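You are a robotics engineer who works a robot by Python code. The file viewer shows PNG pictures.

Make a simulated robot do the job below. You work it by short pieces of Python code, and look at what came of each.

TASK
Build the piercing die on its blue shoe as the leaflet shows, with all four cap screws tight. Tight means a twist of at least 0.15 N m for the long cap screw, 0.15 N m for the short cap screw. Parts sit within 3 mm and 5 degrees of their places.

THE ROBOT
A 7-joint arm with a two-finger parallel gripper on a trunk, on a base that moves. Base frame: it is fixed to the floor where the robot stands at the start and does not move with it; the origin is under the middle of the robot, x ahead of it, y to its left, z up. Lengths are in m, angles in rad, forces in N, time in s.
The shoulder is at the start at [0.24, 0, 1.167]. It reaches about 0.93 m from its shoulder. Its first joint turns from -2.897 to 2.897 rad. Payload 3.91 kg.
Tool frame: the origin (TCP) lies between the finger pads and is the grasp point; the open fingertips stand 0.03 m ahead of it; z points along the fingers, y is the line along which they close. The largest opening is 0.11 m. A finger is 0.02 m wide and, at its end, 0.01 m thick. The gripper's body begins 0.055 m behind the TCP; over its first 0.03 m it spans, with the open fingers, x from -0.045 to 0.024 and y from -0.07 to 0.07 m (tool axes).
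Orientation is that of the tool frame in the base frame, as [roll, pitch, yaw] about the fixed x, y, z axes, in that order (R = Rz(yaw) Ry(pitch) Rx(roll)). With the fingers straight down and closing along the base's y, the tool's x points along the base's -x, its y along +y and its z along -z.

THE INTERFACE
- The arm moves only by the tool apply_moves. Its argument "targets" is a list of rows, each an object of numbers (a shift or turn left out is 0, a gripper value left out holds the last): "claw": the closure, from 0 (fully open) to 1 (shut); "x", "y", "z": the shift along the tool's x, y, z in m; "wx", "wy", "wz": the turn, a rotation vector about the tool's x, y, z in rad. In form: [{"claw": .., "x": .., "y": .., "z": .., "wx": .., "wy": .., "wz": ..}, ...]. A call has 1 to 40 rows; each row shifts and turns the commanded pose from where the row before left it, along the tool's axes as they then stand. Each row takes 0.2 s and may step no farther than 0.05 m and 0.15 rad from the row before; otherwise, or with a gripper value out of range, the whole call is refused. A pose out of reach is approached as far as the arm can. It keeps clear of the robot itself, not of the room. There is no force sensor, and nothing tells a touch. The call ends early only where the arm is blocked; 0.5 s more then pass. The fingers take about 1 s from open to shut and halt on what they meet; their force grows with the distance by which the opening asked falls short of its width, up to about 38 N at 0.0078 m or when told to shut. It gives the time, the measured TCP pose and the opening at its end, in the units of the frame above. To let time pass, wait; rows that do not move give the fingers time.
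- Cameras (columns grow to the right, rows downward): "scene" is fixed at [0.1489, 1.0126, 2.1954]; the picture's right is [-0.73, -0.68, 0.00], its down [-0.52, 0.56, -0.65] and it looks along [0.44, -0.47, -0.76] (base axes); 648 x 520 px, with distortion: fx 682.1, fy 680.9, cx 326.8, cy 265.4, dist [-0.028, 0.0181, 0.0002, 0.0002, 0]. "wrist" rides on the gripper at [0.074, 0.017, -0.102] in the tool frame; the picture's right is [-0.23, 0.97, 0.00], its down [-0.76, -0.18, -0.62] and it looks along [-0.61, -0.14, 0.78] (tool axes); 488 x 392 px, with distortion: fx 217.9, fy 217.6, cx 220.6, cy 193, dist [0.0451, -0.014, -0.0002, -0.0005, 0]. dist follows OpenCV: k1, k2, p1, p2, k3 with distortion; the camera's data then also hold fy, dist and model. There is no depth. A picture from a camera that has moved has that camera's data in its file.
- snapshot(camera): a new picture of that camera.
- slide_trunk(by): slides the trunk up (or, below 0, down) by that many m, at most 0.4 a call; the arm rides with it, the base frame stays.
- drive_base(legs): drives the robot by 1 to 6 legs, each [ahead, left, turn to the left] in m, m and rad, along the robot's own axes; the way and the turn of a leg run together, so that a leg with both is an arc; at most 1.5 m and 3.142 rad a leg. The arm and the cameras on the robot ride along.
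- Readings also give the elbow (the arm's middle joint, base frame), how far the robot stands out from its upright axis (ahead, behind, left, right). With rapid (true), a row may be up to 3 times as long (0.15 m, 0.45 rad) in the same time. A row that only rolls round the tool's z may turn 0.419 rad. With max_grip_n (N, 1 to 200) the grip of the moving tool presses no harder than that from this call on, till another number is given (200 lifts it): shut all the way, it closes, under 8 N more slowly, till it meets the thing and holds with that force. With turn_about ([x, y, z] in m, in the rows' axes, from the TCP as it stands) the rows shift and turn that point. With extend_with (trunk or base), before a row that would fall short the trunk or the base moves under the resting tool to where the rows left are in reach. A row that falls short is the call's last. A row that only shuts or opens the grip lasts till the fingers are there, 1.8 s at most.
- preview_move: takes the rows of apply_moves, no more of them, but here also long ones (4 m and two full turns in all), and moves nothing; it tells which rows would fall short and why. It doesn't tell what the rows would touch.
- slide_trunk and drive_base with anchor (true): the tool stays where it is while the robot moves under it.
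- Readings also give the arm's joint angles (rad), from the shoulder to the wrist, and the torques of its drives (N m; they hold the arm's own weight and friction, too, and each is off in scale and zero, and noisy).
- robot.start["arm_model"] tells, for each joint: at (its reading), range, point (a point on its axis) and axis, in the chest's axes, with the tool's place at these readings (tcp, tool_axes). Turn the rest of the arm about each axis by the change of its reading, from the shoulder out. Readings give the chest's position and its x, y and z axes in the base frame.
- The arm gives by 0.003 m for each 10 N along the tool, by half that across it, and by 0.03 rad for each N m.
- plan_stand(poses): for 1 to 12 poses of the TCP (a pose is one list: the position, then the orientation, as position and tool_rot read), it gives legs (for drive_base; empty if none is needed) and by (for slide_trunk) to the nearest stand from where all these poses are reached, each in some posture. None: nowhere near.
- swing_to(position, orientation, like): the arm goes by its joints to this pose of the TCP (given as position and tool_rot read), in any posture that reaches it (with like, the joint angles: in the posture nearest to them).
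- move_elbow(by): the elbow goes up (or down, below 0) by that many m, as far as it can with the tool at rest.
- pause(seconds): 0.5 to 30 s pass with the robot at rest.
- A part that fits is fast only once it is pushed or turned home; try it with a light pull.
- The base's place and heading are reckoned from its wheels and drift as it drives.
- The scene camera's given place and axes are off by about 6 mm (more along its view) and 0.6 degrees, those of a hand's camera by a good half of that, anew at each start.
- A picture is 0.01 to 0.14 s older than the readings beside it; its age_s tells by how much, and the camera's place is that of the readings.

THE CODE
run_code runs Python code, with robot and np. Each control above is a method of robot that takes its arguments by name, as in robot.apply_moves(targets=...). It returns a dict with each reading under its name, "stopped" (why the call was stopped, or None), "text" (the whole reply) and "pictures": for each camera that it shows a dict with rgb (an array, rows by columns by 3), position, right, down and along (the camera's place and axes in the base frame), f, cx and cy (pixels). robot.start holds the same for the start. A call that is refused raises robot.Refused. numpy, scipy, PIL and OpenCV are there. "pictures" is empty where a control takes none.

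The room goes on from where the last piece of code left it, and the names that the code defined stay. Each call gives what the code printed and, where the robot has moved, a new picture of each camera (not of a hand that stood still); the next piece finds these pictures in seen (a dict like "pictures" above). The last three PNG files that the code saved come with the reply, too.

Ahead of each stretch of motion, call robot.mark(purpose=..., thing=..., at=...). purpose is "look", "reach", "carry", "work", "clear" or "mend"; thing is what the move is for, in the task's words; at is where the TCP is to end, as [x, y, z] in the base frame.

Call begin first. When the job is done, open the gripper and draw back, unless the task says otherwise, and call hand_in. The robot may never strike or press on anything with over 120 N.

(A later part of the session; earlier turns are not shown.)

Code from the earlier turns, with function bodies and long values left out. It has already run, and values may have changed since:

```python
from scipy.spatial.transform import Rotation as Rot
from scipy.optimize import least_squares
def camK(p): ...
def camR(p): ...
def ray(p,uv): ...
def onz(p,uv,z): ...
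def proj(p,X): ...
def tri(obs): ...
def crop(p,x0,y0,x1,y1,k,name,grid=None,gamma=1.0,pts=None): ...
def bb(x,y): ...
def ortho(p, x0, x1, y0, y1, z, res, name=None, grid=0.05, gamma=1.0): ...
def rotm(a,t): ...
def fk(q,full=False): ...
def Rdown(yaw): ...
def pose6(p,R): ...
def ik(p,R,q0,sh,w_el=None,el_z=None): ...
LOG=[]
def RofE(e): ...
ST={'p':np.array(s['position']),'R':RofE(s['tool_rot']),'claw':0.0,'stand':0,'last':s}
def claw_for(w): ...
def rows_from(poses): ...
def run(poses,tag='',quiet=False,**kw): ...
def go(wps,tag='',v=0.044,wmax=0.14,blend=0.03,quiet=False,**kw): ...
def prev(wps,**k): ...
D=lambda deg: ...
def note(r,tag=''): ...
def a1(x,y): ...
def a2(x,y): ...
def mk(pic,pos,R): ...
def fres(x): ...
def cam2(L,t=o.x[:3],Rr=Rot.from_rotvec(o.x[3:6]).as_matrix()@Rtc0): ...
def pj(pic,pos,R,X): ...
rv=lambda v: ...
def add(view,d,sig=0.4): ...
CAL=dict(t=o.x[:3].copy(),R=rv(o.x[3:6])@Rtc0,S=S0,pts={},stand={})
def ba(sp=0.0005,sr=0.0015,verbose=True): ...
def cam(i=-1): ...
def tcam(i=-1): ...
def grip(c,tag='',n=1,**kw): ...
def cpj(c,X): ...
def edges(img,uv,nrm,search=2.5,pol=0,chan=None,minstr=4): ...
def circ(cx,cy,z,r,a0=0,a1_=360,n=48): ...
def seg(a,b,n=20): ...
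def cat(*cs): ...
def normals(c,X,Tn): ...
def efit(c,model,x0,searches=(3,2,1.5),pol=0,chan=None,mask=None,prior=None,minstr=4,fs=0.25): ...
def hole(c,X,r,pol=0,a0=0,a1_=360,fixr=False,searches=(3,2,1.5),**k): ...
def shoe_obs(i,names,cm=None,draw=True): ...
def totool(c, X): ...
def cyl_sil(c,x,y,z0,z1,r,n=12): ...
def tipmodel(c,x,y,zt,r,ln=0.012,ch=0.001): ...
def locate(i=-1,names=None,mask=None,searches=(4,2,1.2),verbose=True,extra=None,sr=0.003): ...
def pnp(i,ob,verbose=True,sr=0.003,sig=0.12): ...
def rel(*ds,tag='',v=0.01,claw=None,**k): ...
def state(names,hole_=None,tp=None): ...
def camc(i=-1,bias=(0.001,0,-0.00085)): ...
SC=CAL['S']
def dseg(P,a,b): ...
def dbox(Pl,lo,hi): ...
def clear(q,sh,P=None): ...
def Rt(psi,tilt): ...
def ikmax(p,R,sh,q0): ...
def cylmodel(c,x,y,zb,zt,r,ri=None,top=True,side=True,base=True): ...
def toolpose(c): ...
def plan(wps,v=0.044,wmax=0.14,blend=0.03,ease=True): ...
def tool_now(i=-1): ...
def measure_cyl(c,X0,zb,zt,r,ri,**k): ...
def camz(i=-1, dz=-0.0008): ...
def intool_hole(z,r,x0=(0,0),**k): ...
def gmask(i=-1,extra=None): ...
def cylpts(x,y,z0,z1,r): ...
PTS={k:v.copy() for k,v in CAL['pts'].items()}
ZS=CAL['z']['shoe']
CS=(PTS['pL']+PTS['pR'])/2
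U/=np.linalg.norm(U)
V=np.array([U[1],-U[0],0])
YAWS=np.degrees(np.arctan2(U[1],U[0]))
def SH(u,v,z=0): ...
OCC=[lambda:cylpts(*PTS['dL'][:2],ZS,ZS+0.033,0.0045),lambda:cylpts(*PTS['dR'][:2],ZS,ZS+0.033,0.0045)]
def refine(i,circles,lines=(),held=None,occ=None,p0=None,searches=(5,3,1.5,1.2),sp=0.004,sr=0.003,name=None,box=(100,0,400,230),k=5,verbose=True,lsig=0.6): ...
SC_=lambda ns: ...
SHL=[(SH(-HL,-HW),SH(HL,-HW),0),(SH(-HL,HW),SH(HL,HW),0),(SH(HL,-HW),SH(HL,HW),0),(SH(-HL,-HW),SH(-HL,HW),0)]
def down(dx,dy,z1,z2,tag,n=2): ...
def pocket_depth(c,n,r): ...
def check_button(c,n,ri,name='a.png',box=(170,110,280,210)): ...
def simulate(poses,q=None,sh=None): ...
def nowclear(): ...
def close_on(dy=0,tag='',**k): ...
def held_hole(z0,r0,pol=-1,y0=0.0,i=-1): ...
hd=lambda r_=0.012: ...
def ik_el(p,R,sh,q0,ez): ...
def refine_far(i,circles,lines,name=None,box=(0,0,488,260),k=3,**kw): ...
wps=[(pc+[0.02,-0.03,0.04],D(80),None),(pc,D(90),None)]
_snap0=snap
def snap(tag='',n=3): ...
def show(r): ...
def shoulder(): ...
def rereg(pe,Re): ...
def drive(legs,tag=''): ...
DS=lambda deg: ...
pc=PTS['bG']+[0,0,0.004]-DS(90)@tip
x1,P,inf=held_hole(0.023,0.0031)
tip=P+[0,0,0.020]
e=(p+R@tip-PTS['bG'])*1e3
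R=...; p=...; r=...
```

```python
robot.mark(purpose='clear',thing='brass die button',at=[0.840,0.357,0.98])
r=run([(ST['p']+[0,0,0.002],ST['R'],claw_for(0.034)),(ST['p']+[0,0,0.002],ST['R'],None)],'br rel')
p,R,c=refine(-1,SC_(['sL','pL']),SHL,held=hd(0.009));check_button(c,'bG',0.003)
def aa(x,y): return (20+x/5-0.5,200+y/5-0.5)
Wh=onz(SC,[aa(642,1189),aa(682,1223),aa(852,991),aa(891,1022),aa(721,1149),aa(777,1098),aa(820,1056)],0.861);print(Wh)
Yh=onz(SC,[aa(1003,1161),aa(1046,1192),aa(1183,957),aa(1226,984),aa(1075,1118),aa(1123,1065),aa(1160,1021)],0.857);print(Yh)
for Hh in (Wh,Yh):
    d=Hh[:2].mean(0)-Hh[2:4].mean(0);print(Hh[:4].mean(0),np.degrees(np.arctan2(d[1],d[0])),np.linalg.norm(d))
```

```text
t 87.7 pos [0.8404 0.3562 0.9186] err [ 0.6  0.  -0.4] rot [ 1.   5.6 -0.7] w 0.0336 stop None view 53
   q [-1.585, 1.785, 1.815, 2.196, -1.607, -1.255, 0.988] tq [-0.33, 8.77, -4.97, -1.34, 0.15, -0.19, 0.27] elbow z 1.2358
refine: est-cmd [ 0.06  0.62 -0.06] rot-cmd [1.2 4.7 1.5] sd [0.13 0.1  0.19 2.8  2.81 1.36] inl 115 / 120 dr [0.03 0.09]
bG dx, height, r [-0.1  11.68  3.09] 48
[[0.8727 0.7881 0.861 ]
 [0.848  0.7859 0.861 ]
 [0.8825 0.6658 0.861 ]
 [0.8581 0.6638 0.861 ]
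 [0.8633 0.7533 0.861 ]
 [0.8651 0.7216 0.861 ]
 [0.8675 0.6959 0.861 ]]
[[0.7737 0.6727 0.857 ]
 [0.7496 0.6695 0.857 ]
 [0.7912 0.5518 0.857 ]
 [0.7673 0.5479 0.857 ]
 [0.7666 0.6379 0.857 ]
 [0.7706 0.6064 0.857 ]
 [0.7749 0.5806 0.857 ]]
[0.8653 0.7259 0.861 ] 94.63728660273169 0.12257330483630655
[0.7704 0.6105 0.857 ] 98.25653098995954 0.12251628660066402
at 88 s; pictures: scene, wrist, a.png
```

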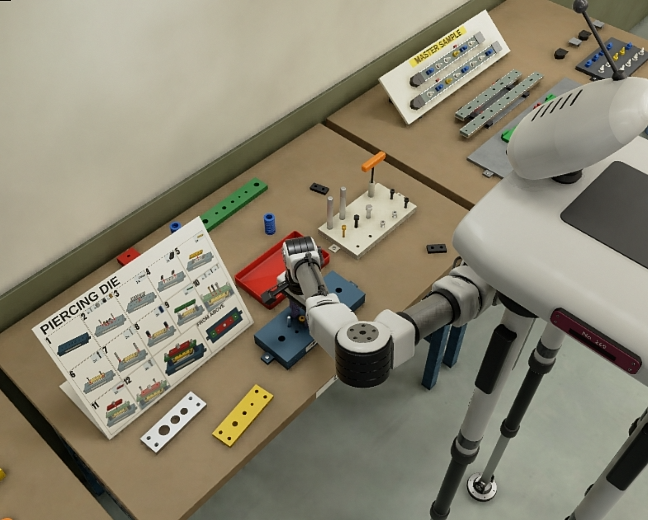

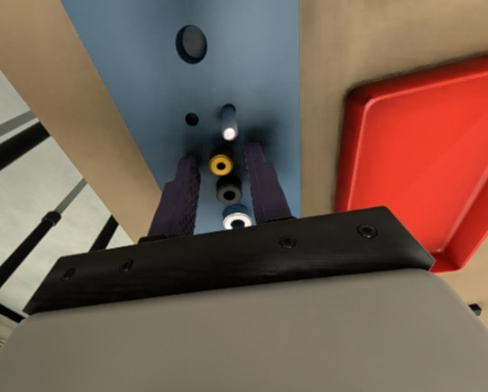

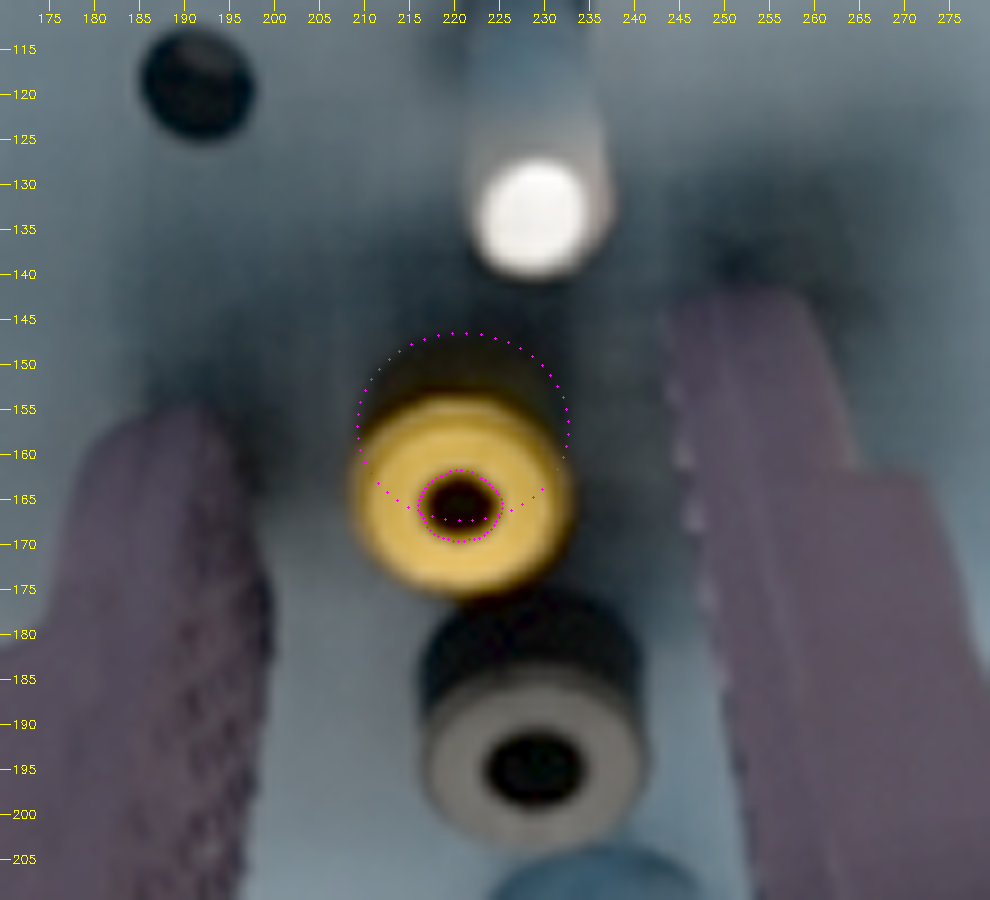

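```python
OCC.append(lambda:cylpts(*PTS['bG'][:2],ZS,ZS+0.012,0.0085))
robot.mark(purpose='reach',thing='white die plate',at=[0.865,0.726,0.883])
p0=ST['p'].copy();yw=94.64
wps=[(p0+[0,0,0.055],None,None),((0.835,0.54,1.0),D(185),claw_for(0.075)),((0.8653,0.7259,0.97),D(yw+180),None)]
simulate(plan(wps,wmax=0.149));prev(wps,wmax=0.149)
r=go(wps,'wh hover',wmax=0.149)
c=cam();crop(c,100,0,400,230,5,'a.png',10,pts=cpj(c,Wh))
def ecam(i): L=LOG[i];return mk(L['pic'],L['pe']+L['Re']@CAL['t'],L['Re']@CAL['R'])
for n,views in (('dL',(28,29,50,51,53)),('dR',(16,20))):
    ob=[]
    for i in views:
        cc=ecam(i);X,rr,inf=hole(cc,PTS[n]+[0,0,0.033],0.003,pol=-1,searches=(3,2,1));print(n,i,((X-PTS[n])*1e3).round(2),round(rr*1e3,2),inf['n']);ob.append((cc,cpj(cc,X)[0]))
    print((tri(ob)[0]-PTS[n])*1e3)
```

```text
sim q [-1.44  1.8   2.01  0.97 -2.02 -1.36 -1.08] elbow [0.585 0.506 1.237] min clear [0.485 0.431 0.186 0.166 0.089 0.133] err 0.0
24 every row is in reach
t 93.0 pos [0.8649 0.726  0.9704] err [-0.4  0.1  0.4] rot [-3.   0.3  2.5] w 0.0747 stop None view 54
   q [-1.452, 1.759, 1.929, 0.956, -1.937, -1.398, -1.093] tq [-0.9, 15.22, -4.18, -3.5, 0.25, -0.11, 0.22] elbow z 1.2237
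dL 28 [-0.43 -0.74 33.  ] 2.86 37
dL 29 [-0.18 -0.51 33.  ] 2.65 35
dL 50 [-0.55 -0.85 33.  ] 2.95 44
dL 51 [-0.5  -0.84 33.  ] 2.92 36
dL 53 [-0.42 -0.91 33.  ] 3.0 48
[-0.3538 -0.4741 33.9721]
dR 16 [ 0.71 -2.78 33.  ] 3.31 48
dR 20 [ 0.85 -0.91 33.  ] 3.04 45
[-0.7925 -0.0181 35.6091]
at 93 s; pictures: scene, wrist, a.png
```

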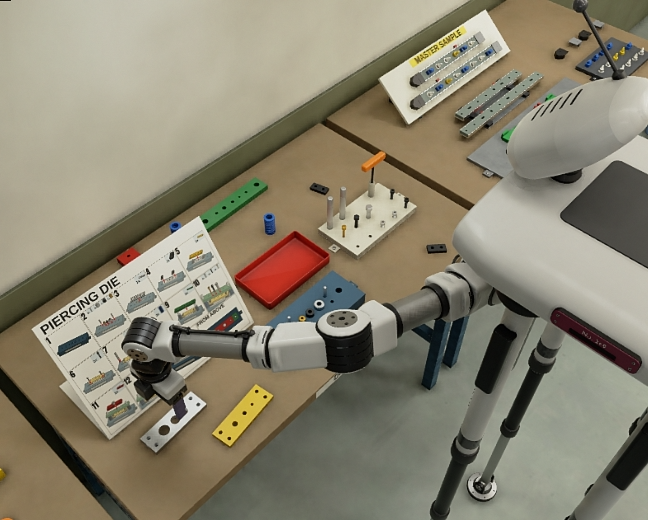

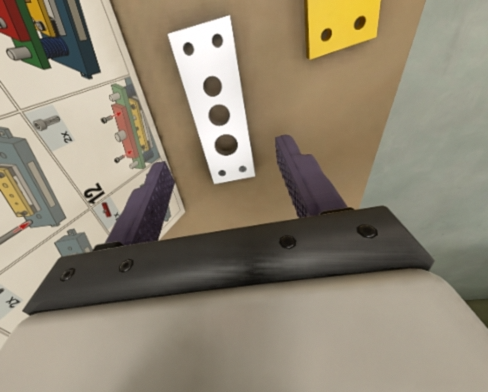

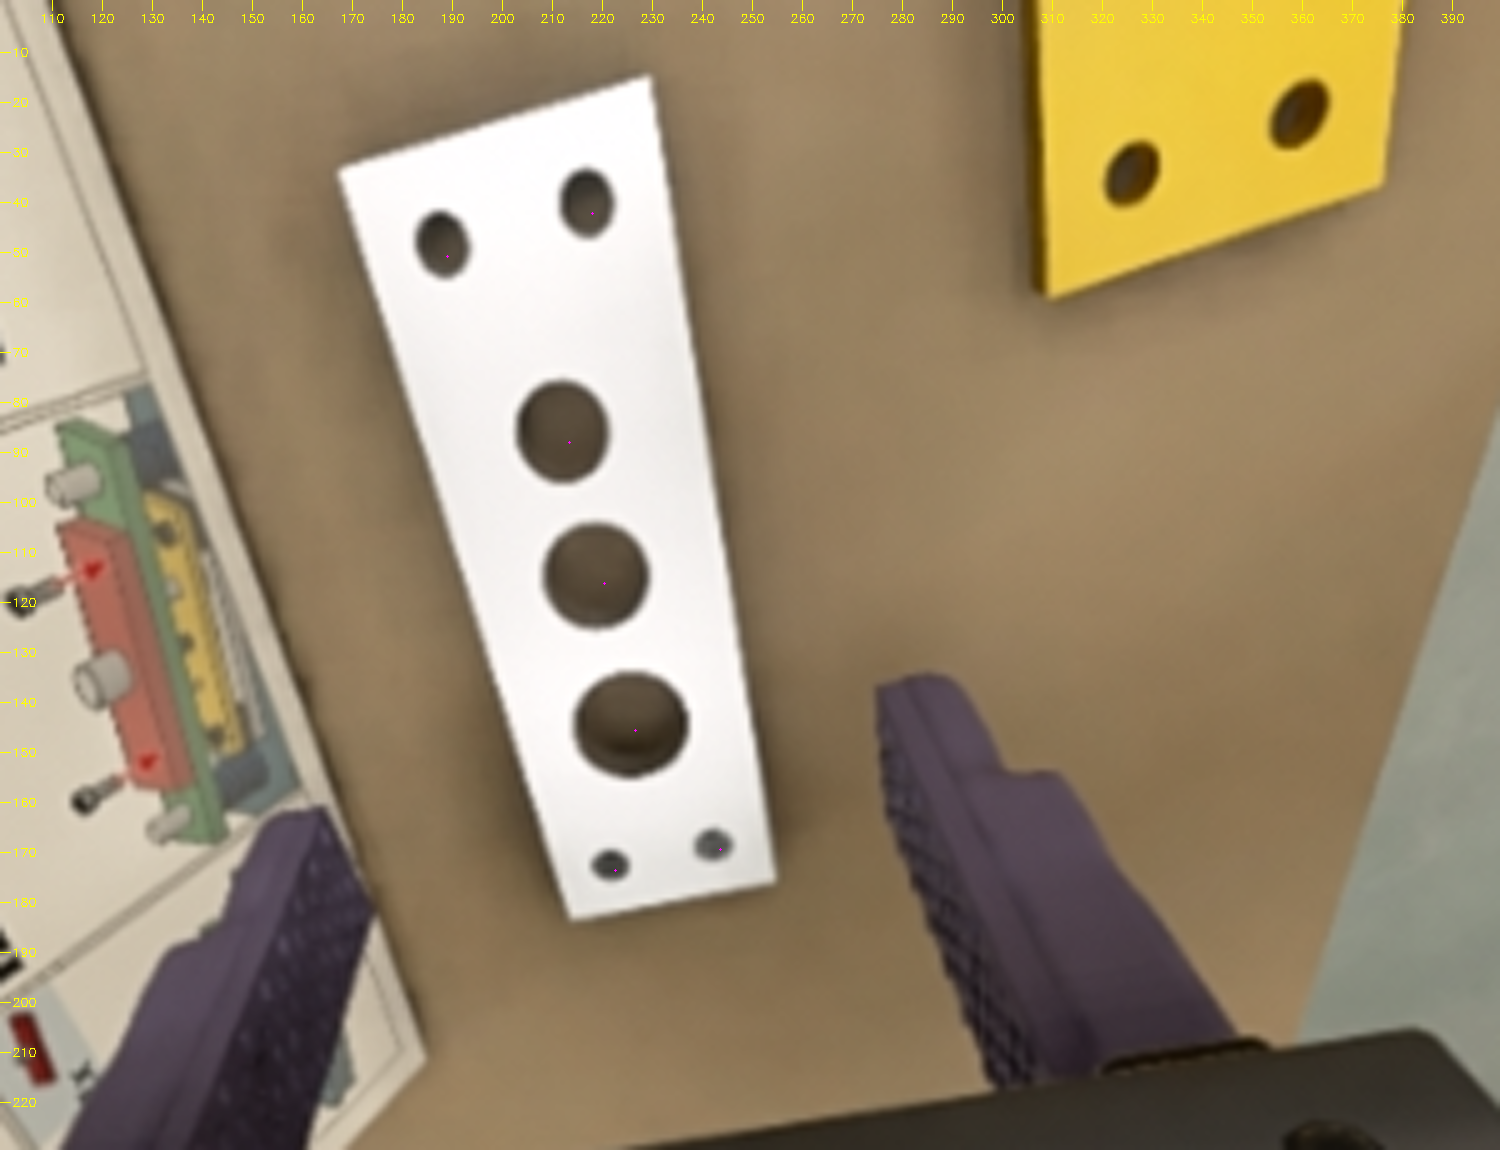

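```python
def fitplate(c,holes,p0,R0,outline=None,mask=None,searches=(5,3,1.5,1.2),tilt=0.01,sp=(0.01,0.01,0.01),name=None,box=(100,0,400,230),k=5,pol=1,gamma=0.8,lsig=1.2,verbose=True):
    """plate frame: x along its length, z up out of its top face. holes: (u,v,r). outline: (half length, half width)"""
    n=len(holes);x=np.zeros(6+n+2)
    def pose(x): return p0+x[:3],R0@rv(x[3:6])
    def model(x):
        cs=[circ(h[0],h[1],0,h[2]+x[6+j],n=36) for j,h in enumerate(holes)]
        if outline:
            a,b=outline[0]+x[-2],outline[1]+x[-1];m=0.002
            cs+=[seg((-a+m,-b,0),(a-m,-b,0),40),seg((a-m,b,0),(-a+m,b,0),40),seg((a,-b+m,0),(a,b-m,0),16),seg((-a,b-m,0),(-a,-b+m,0),16)]
        X,Tn=cat(*cs);p,R=pose(x);return X@R.T+p,Tn@R.T
    N=len(model(x)[0]);pl=np.r_[np.full(36*n,pol),np.zeros(N-36*n)];sig=np.r_[np.full(36*n,0.3),np.full(N-36*n,lsig)]
    for s_ in searches:
        X,Tn=model(x);uv,nr=normals(c,X,Tn);cz=(X-c['position'])@camR(c)
        ok=(uv[:,0]>3)&(uv[:,0]<484)&(uv[:,1]>3)&(uv[:,1]<388)&(cz[:,2]>0.03)&(np.hypot(cz[:,0],cz[:,1])<1.8*cz[:,2])
        if mask is not None: ok&=mask(np.nan_to_num(uv))
        E=uv.copy();good=np.zeros(N,bool)
        for pv in (-1,0,1):
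            m=ok&(pl==pv)
            if m.any(): E[m],_,good[m]=edges(c['rgb'],uv[m],nr[m],s_,pv,None,3)
        f=lambda y:np.r_[(((cpj(c,model(y)[0])-E)*nr).sum(1)/sig)[good],y[:3]/np.array(sp),y[3:5]/tilt,y[5]/0.1,y[6:]/0.0005]
        so=least_squares(f,x,loss='cauchy',f_scale=1.5,x_scale=1e-3);x=so.x
    p,R=pose(x);sd=np.sqrt(np.diag(np.linalg.inv(so.jac.T@so.jac)));res=so.fun[:good.sum()]*sig[good]
    if verbose: print('plate p',p,'drot(mrad)',(x[3:6]*1e3).round(1),'sd',(sd[:6]*1e3).round(2),'inl',(np.abs(res)<0.5).sum(),'/',ok.sum(),'dia',((np.array([h[2] for h in holes])+x[6:6+n])*2e3).round(2),'outline',(x[-2:]*1e3).round(2))
    if name: crop(c,*box,k,name,10,gamma=gamma,pts=cpj(c,model(x)[0])[ok])
    return p,R
RZ=lambda deg:rv([0,0,np.radians(deg)])
FOUR=[(su*0.06114,sv*0.01205,0.0044) for su in (1,-1) for sv in (1,-1)]
WHITE=FOUR+[(-0.02807,0,0.0126),(0.004,0,0.0106),(0.03003,0,0.0086)]
c=cam()
pw,Rw=fitplate(c,WHITE,np.array([0.8665,0.724,0.861]),RZ(yw+180),(0.075,0.025),gmask(),name='a.png');print(np.degrees(np.arctan2(Rw[1,0],Rw[0,0])))
crop(c,200,95,260,185,12,'b.png',5,gamma=0.5)
```

```text
plate p [0.8661 0.7245 0.861 ] drot(mrad) [ 6.   4.5 -4.8] sd [0.03 0.05 0.21 6.72 2.93 0.61] inl 364 / 364 dia [ 8.7   8.67  8.39  8.44 24.48 20.53 16.68] outline [-0.85 -0.01]
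-85.63242997712315
at 93 s; pictures: a.png, b.png
```

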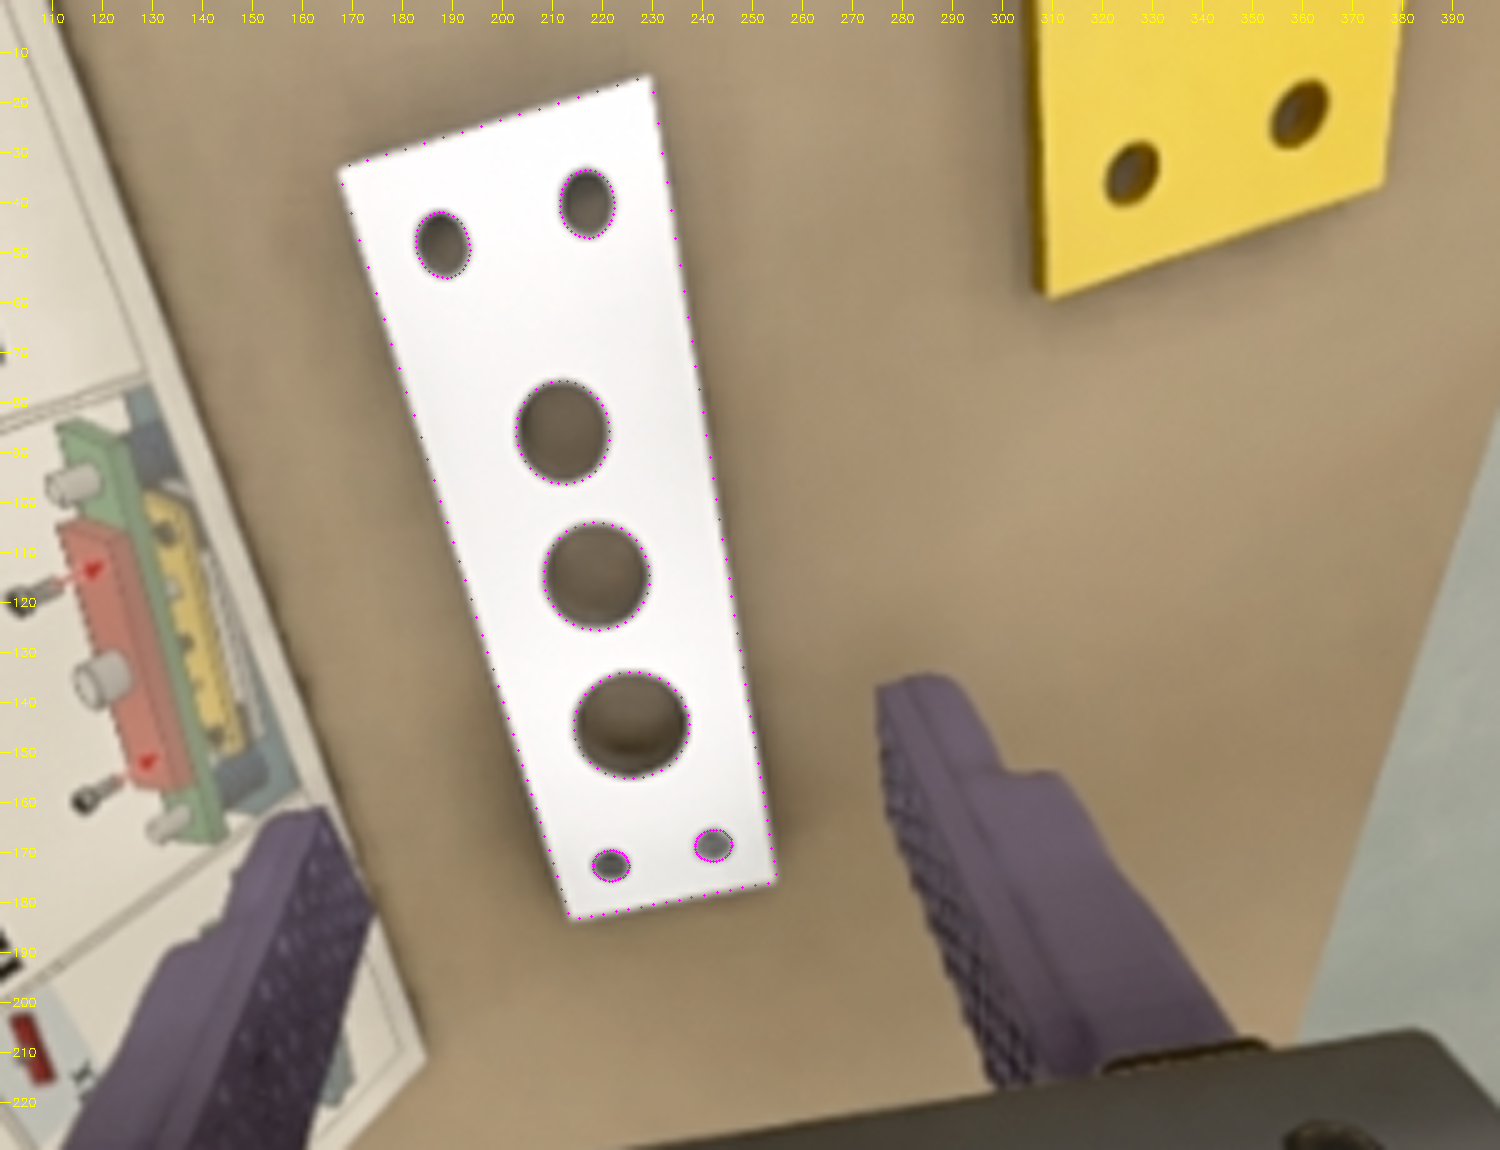

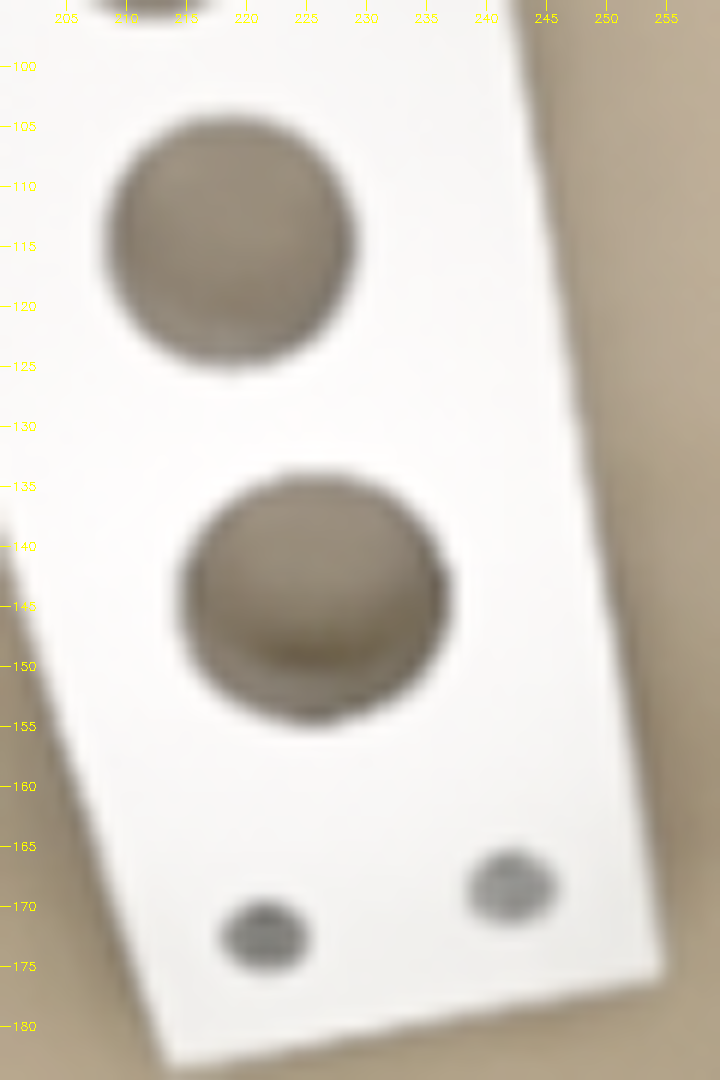

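```python
FLIP=np.diag([1.,-1,-1])
def inplate(holes,outline,z,x=0,yaw=0,i=-1,**k):
    p,R=fitplate(tcam(i),holes,np.array([x,0,z]),FLIP@RZ(yaw),outline,gmask(i),**k);return p,R
err=LOG[-1]['p']-ST['p']
pg=np.array([pw[0],pw[1],0.8825])-err;yw2=np.degrees(np.arctan2(Rw[1,0],Rw[0,0]))-0.14
r=go([(pg+[0,0,0.03],D(yw2),None),(pg,None,None)],'wh pre',v=0.03)
pp,Rp=inplate(WHITE,(0.0742,0.025),0.0215,name='a.png',searches=(8,5,3,1.5,1.2))
```

```text
t 94.2 pos [0.8655 0.7242 0.8841] err [-1.  -0.2  2. ] rot [-3.   0.4 -0.3] w 0.0747 stop None view 55
   q [-1.433, 1.637, 1.983, 0.932, -1.881, -1.288, -1.086] tq [-0.77, 15.06, -3.96, -3.1, 0.2, -0.08, 0.18] elbow z 1.1811
plate p [-0.0007 -0.0009  0.0229] drot(mrad) [1.6 8.2 4.2] sd [0.04 0.03 0.1  6.02 2.31 0.67] inl 265 / 265 dia [ 8.82  8.84  8.8   8.8  24.43 20.75 16.81] outline [-0.22 -0.03]
at 94 s; pictures: scene, wrist, a.png
```

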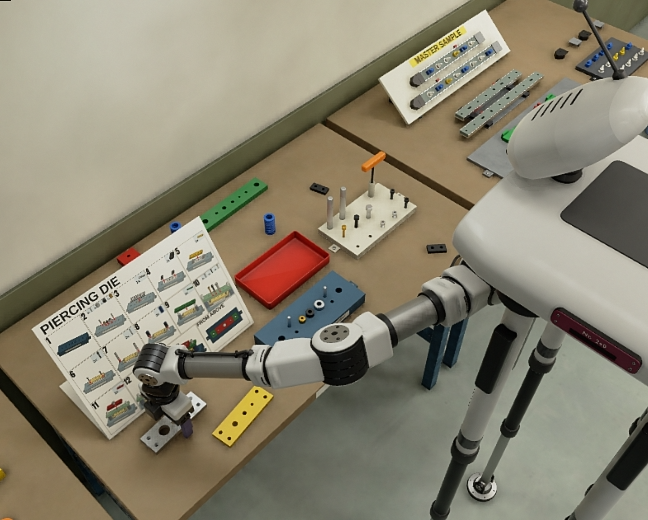

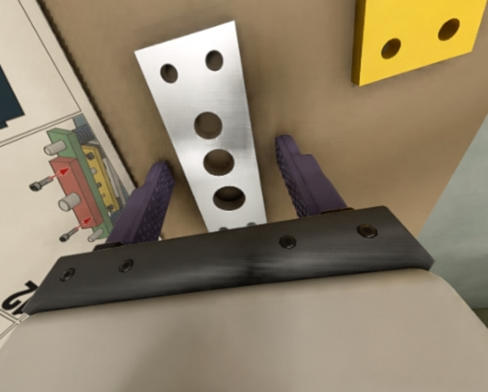

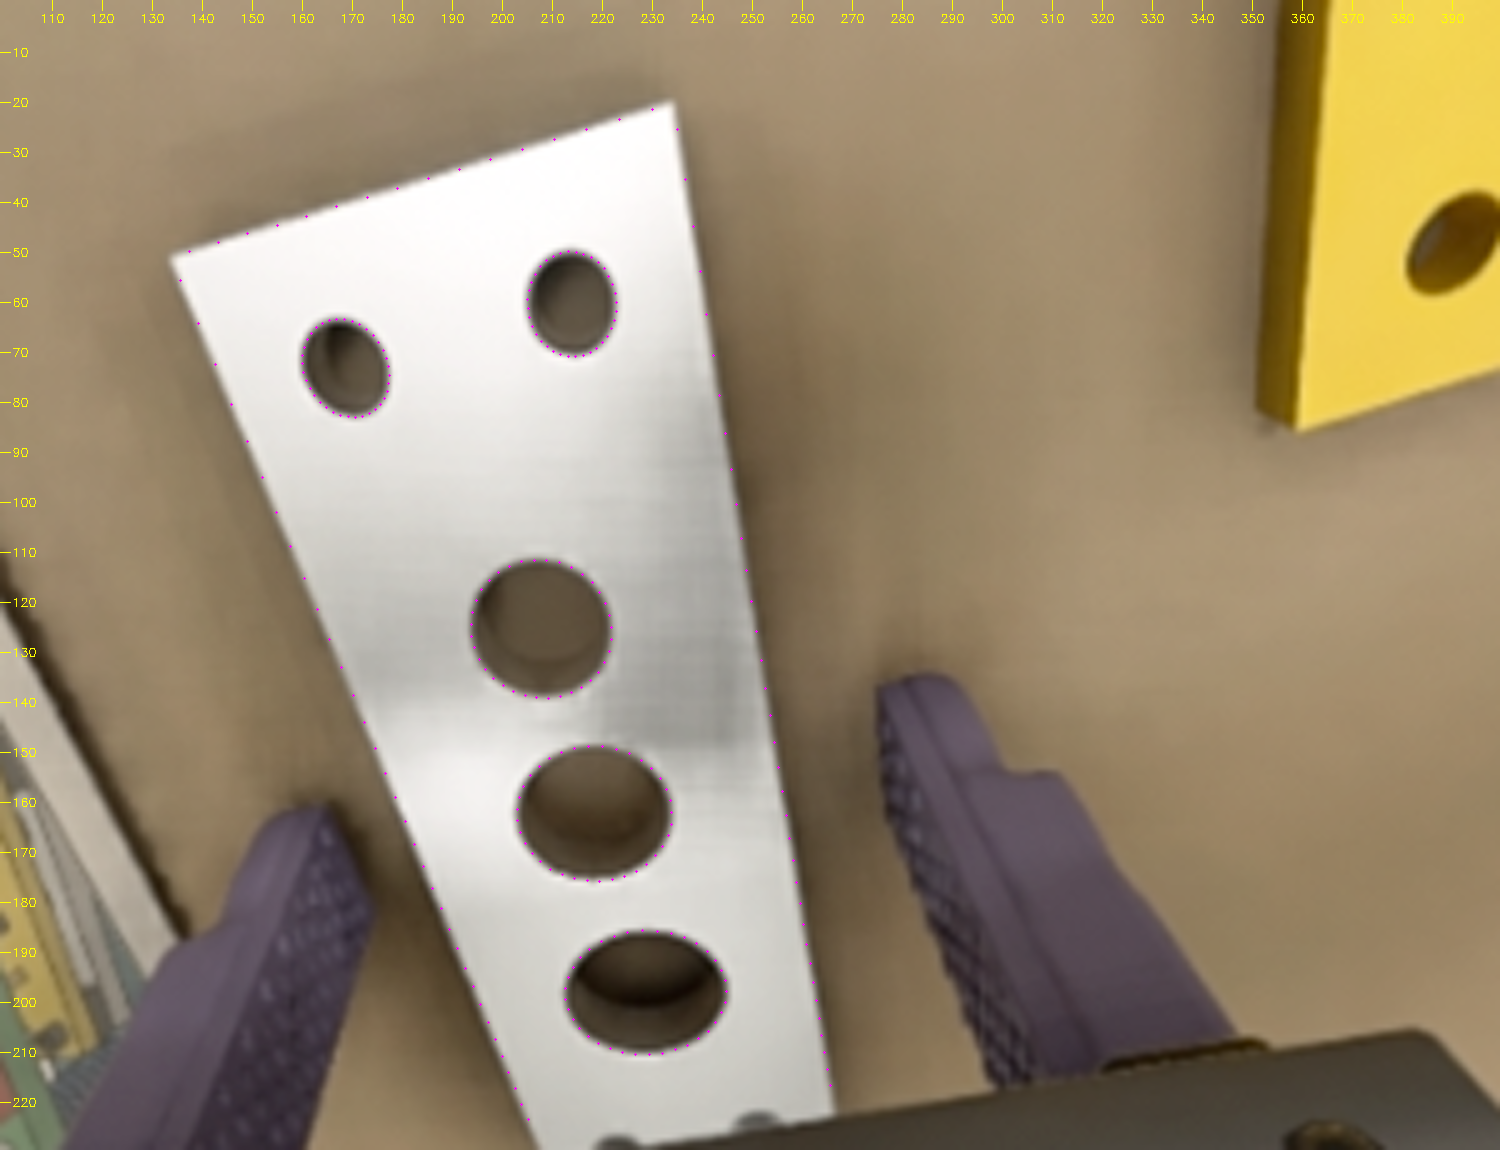

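```python
tc=tcam();Xb=pp+Rp@np.array([-0.02807,0,0])
x,inf=efit(tc,lambda y:circ(Xb[0],Xb[1],Xb[2]+y[0],0.0126,135,225,20),[0.012],searches=(3,2,1));print('thickness',x,inf['n'])
d=ST['R']@np.array([0,pp[1],0.001])
r=run([(ST['p']+d,ST['R'],1.0),(ST['p']+d,ST['R'],None)],'wh grip')
assert 0.045<r['gripper_width']<0.052
robot.mark(purpose='carry',thing='white die plate',at=[0.840,0.327,0.918])
p0=ST['p'].copy()
wps=[(p0+[-0.005,-0.005,0.06],None,None),((0.825,0.56,0.985),D(183),None),(SH(0.04,0,0.09),DS(90),None)]
r=go(wps,'wh way',wmax=0.149)
pp,Rp=inplate(WHITE,(0.074,0.025),0.022,name='a.png')
def boxpts(p,R,a,b,t): return np.array([p+R@np.array([x,y,z]) for x in (-a,a) for y in (-b,b) for z in (0,-t)])
p,R,c=refine(-1,SC_(['pL']),SHL,held=[boxpts(pp,Rp,0.074,0.025,0.012)],name='b.png',searches=(8,5,3,1.5,1.2))
def plate_err(p,R,pp,Rp):
    P=p+R@pp;Q=R@Rp;B=np.c_[U,-V,[0,0,1]]
    e=(P-CS)*1e3;w=Rot.from_matrix(Q@B.T).as_rotvec();print('plate top - shoe centre (mm)',e.round(2),'rot(mrad)',(w*1e3).round(1));return e,w
e,w=plate_err(p,R,pp,Rp)
```

```text
thickness [0.0114] 20
t 95.5 pos [0.8661 0.7231 0.8822] err [-1.3 -1.3  1.1] rot [-3.2  2.4 -0.3] w 0.0496 stop None view 56
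   q [-1.428, 1.634, 1.983, 0.925, -1.88, -1.29, -1.086] tq [-0.85, 14.94, -4.17, -2.73, 0.02, 0.03, 0.32] elbow z 1.1781
t 100.7 pos [0.8406 0.3668 0.9742] err [ 0.8 -0.3  0.6] rot [1.  1.6 1.3] w 0.0496 stop None view 57
   q [-1.641, 1.805, 1.665, 2.187, -1.71, -1.363, 1.04] tq [-0.31, 9.07, -6.72, -2.59, 0.22, -0.25, 0.25] elbow z 1.2496
plate p [-0.0008 -0.0002  0.0215] drot(mrad) [-2.7  7.1  2.4] sd [0.04 0.03 0.1  6.16 2.3  0.68] inl 237 / 243 dia [ 8.88  8.88  8.8   8.8  24.51 20.6  16.8 ] outline [-0.08 -0.02]
refine: est-cmd [-2.1  -1.36 14.62] rot-cmd [1.  1.7 2.1] sd [0.52 0.48 1.92 2.98 3.   2.84] inl 20 / 38 dr [0.]
plate top - shoe centre (mm) [-2.61 37.87 83.14] rot(mrad) [-6.1 -1.   4.5]
at 101 s; pictures: scene, wrist, a.png, b.png
```

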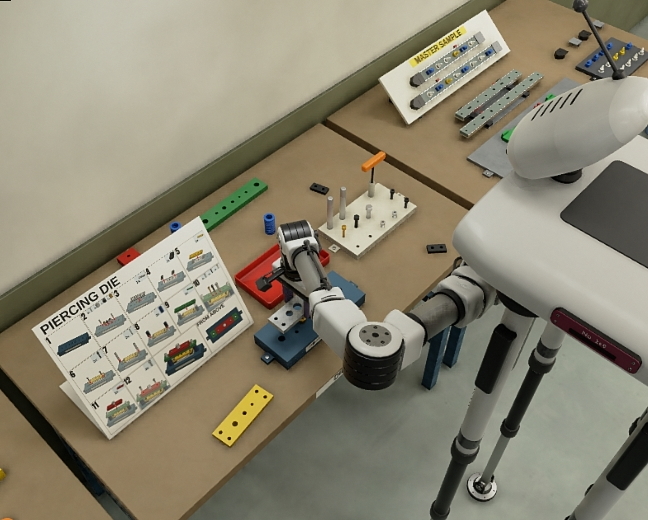

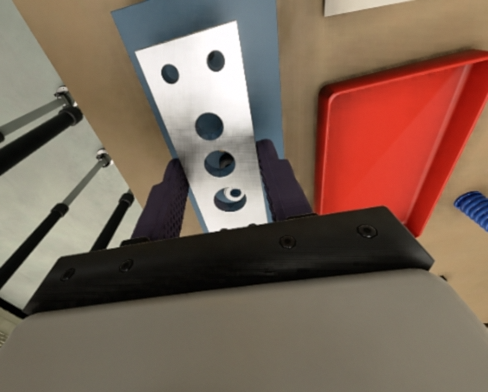

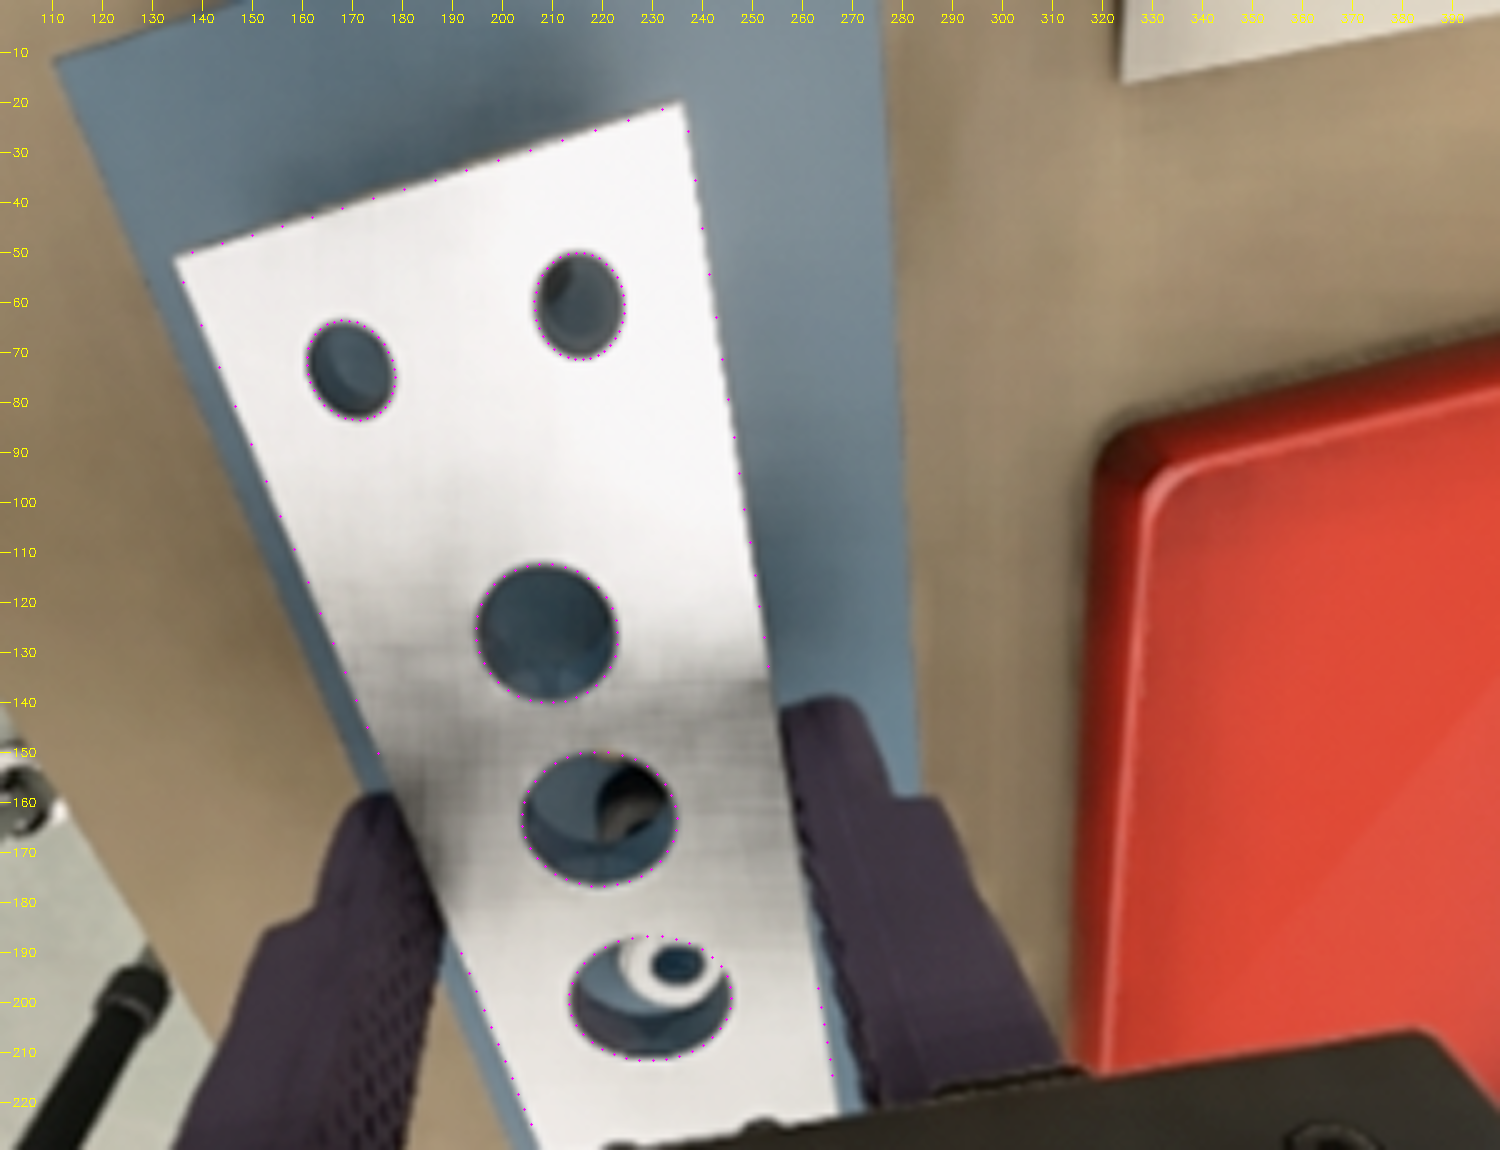

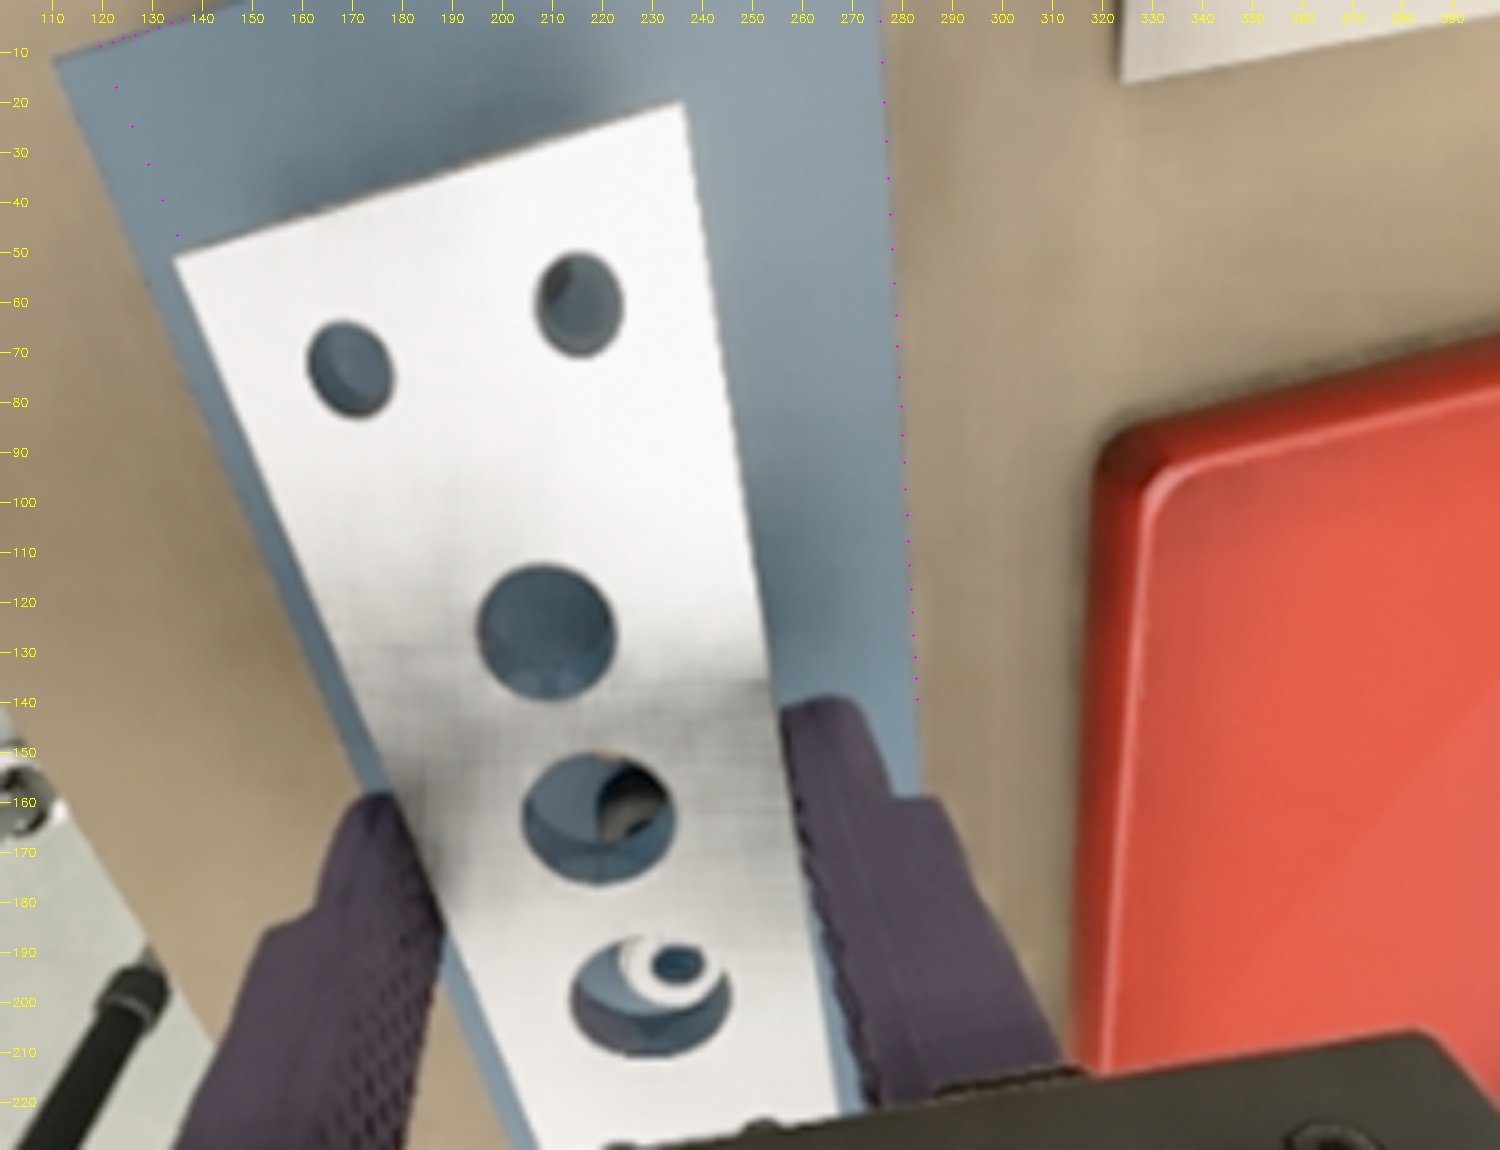

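```python
hb=[boxpts(pp,Rp,0.074,0.025,0.012)]
p,R,c=refine(-1,[],SHL,held=hb,name='b.png',searches=(3,2,1.2),lsig=0.2,sp=0.002)
e,w=plate_err(p,R,pp,Rp)
# tray landmarks from earlier, well located views
for i in (51,37):
    cc=ecam(i);ortho(cc,0.92,1.10,0.14,0.40,0.874,0.0003,'a.png' if i==51 else 'c.png',0.02)
```

```text
refine: est-cmd [ 0.65 -1.01 -0.  ] rot-cmd [10.   1.5  4.8] sd [0.32 0.57 0.25 5.06 2.97 1.81] inl 63 / 67 dr []
plate top - shoe centre (mm) [ 0.14 38.42 68.52] rot(mrad) [ 3.  -1.3  7.2]
at 101 s; pictures: b.png, a.png, c.png
```

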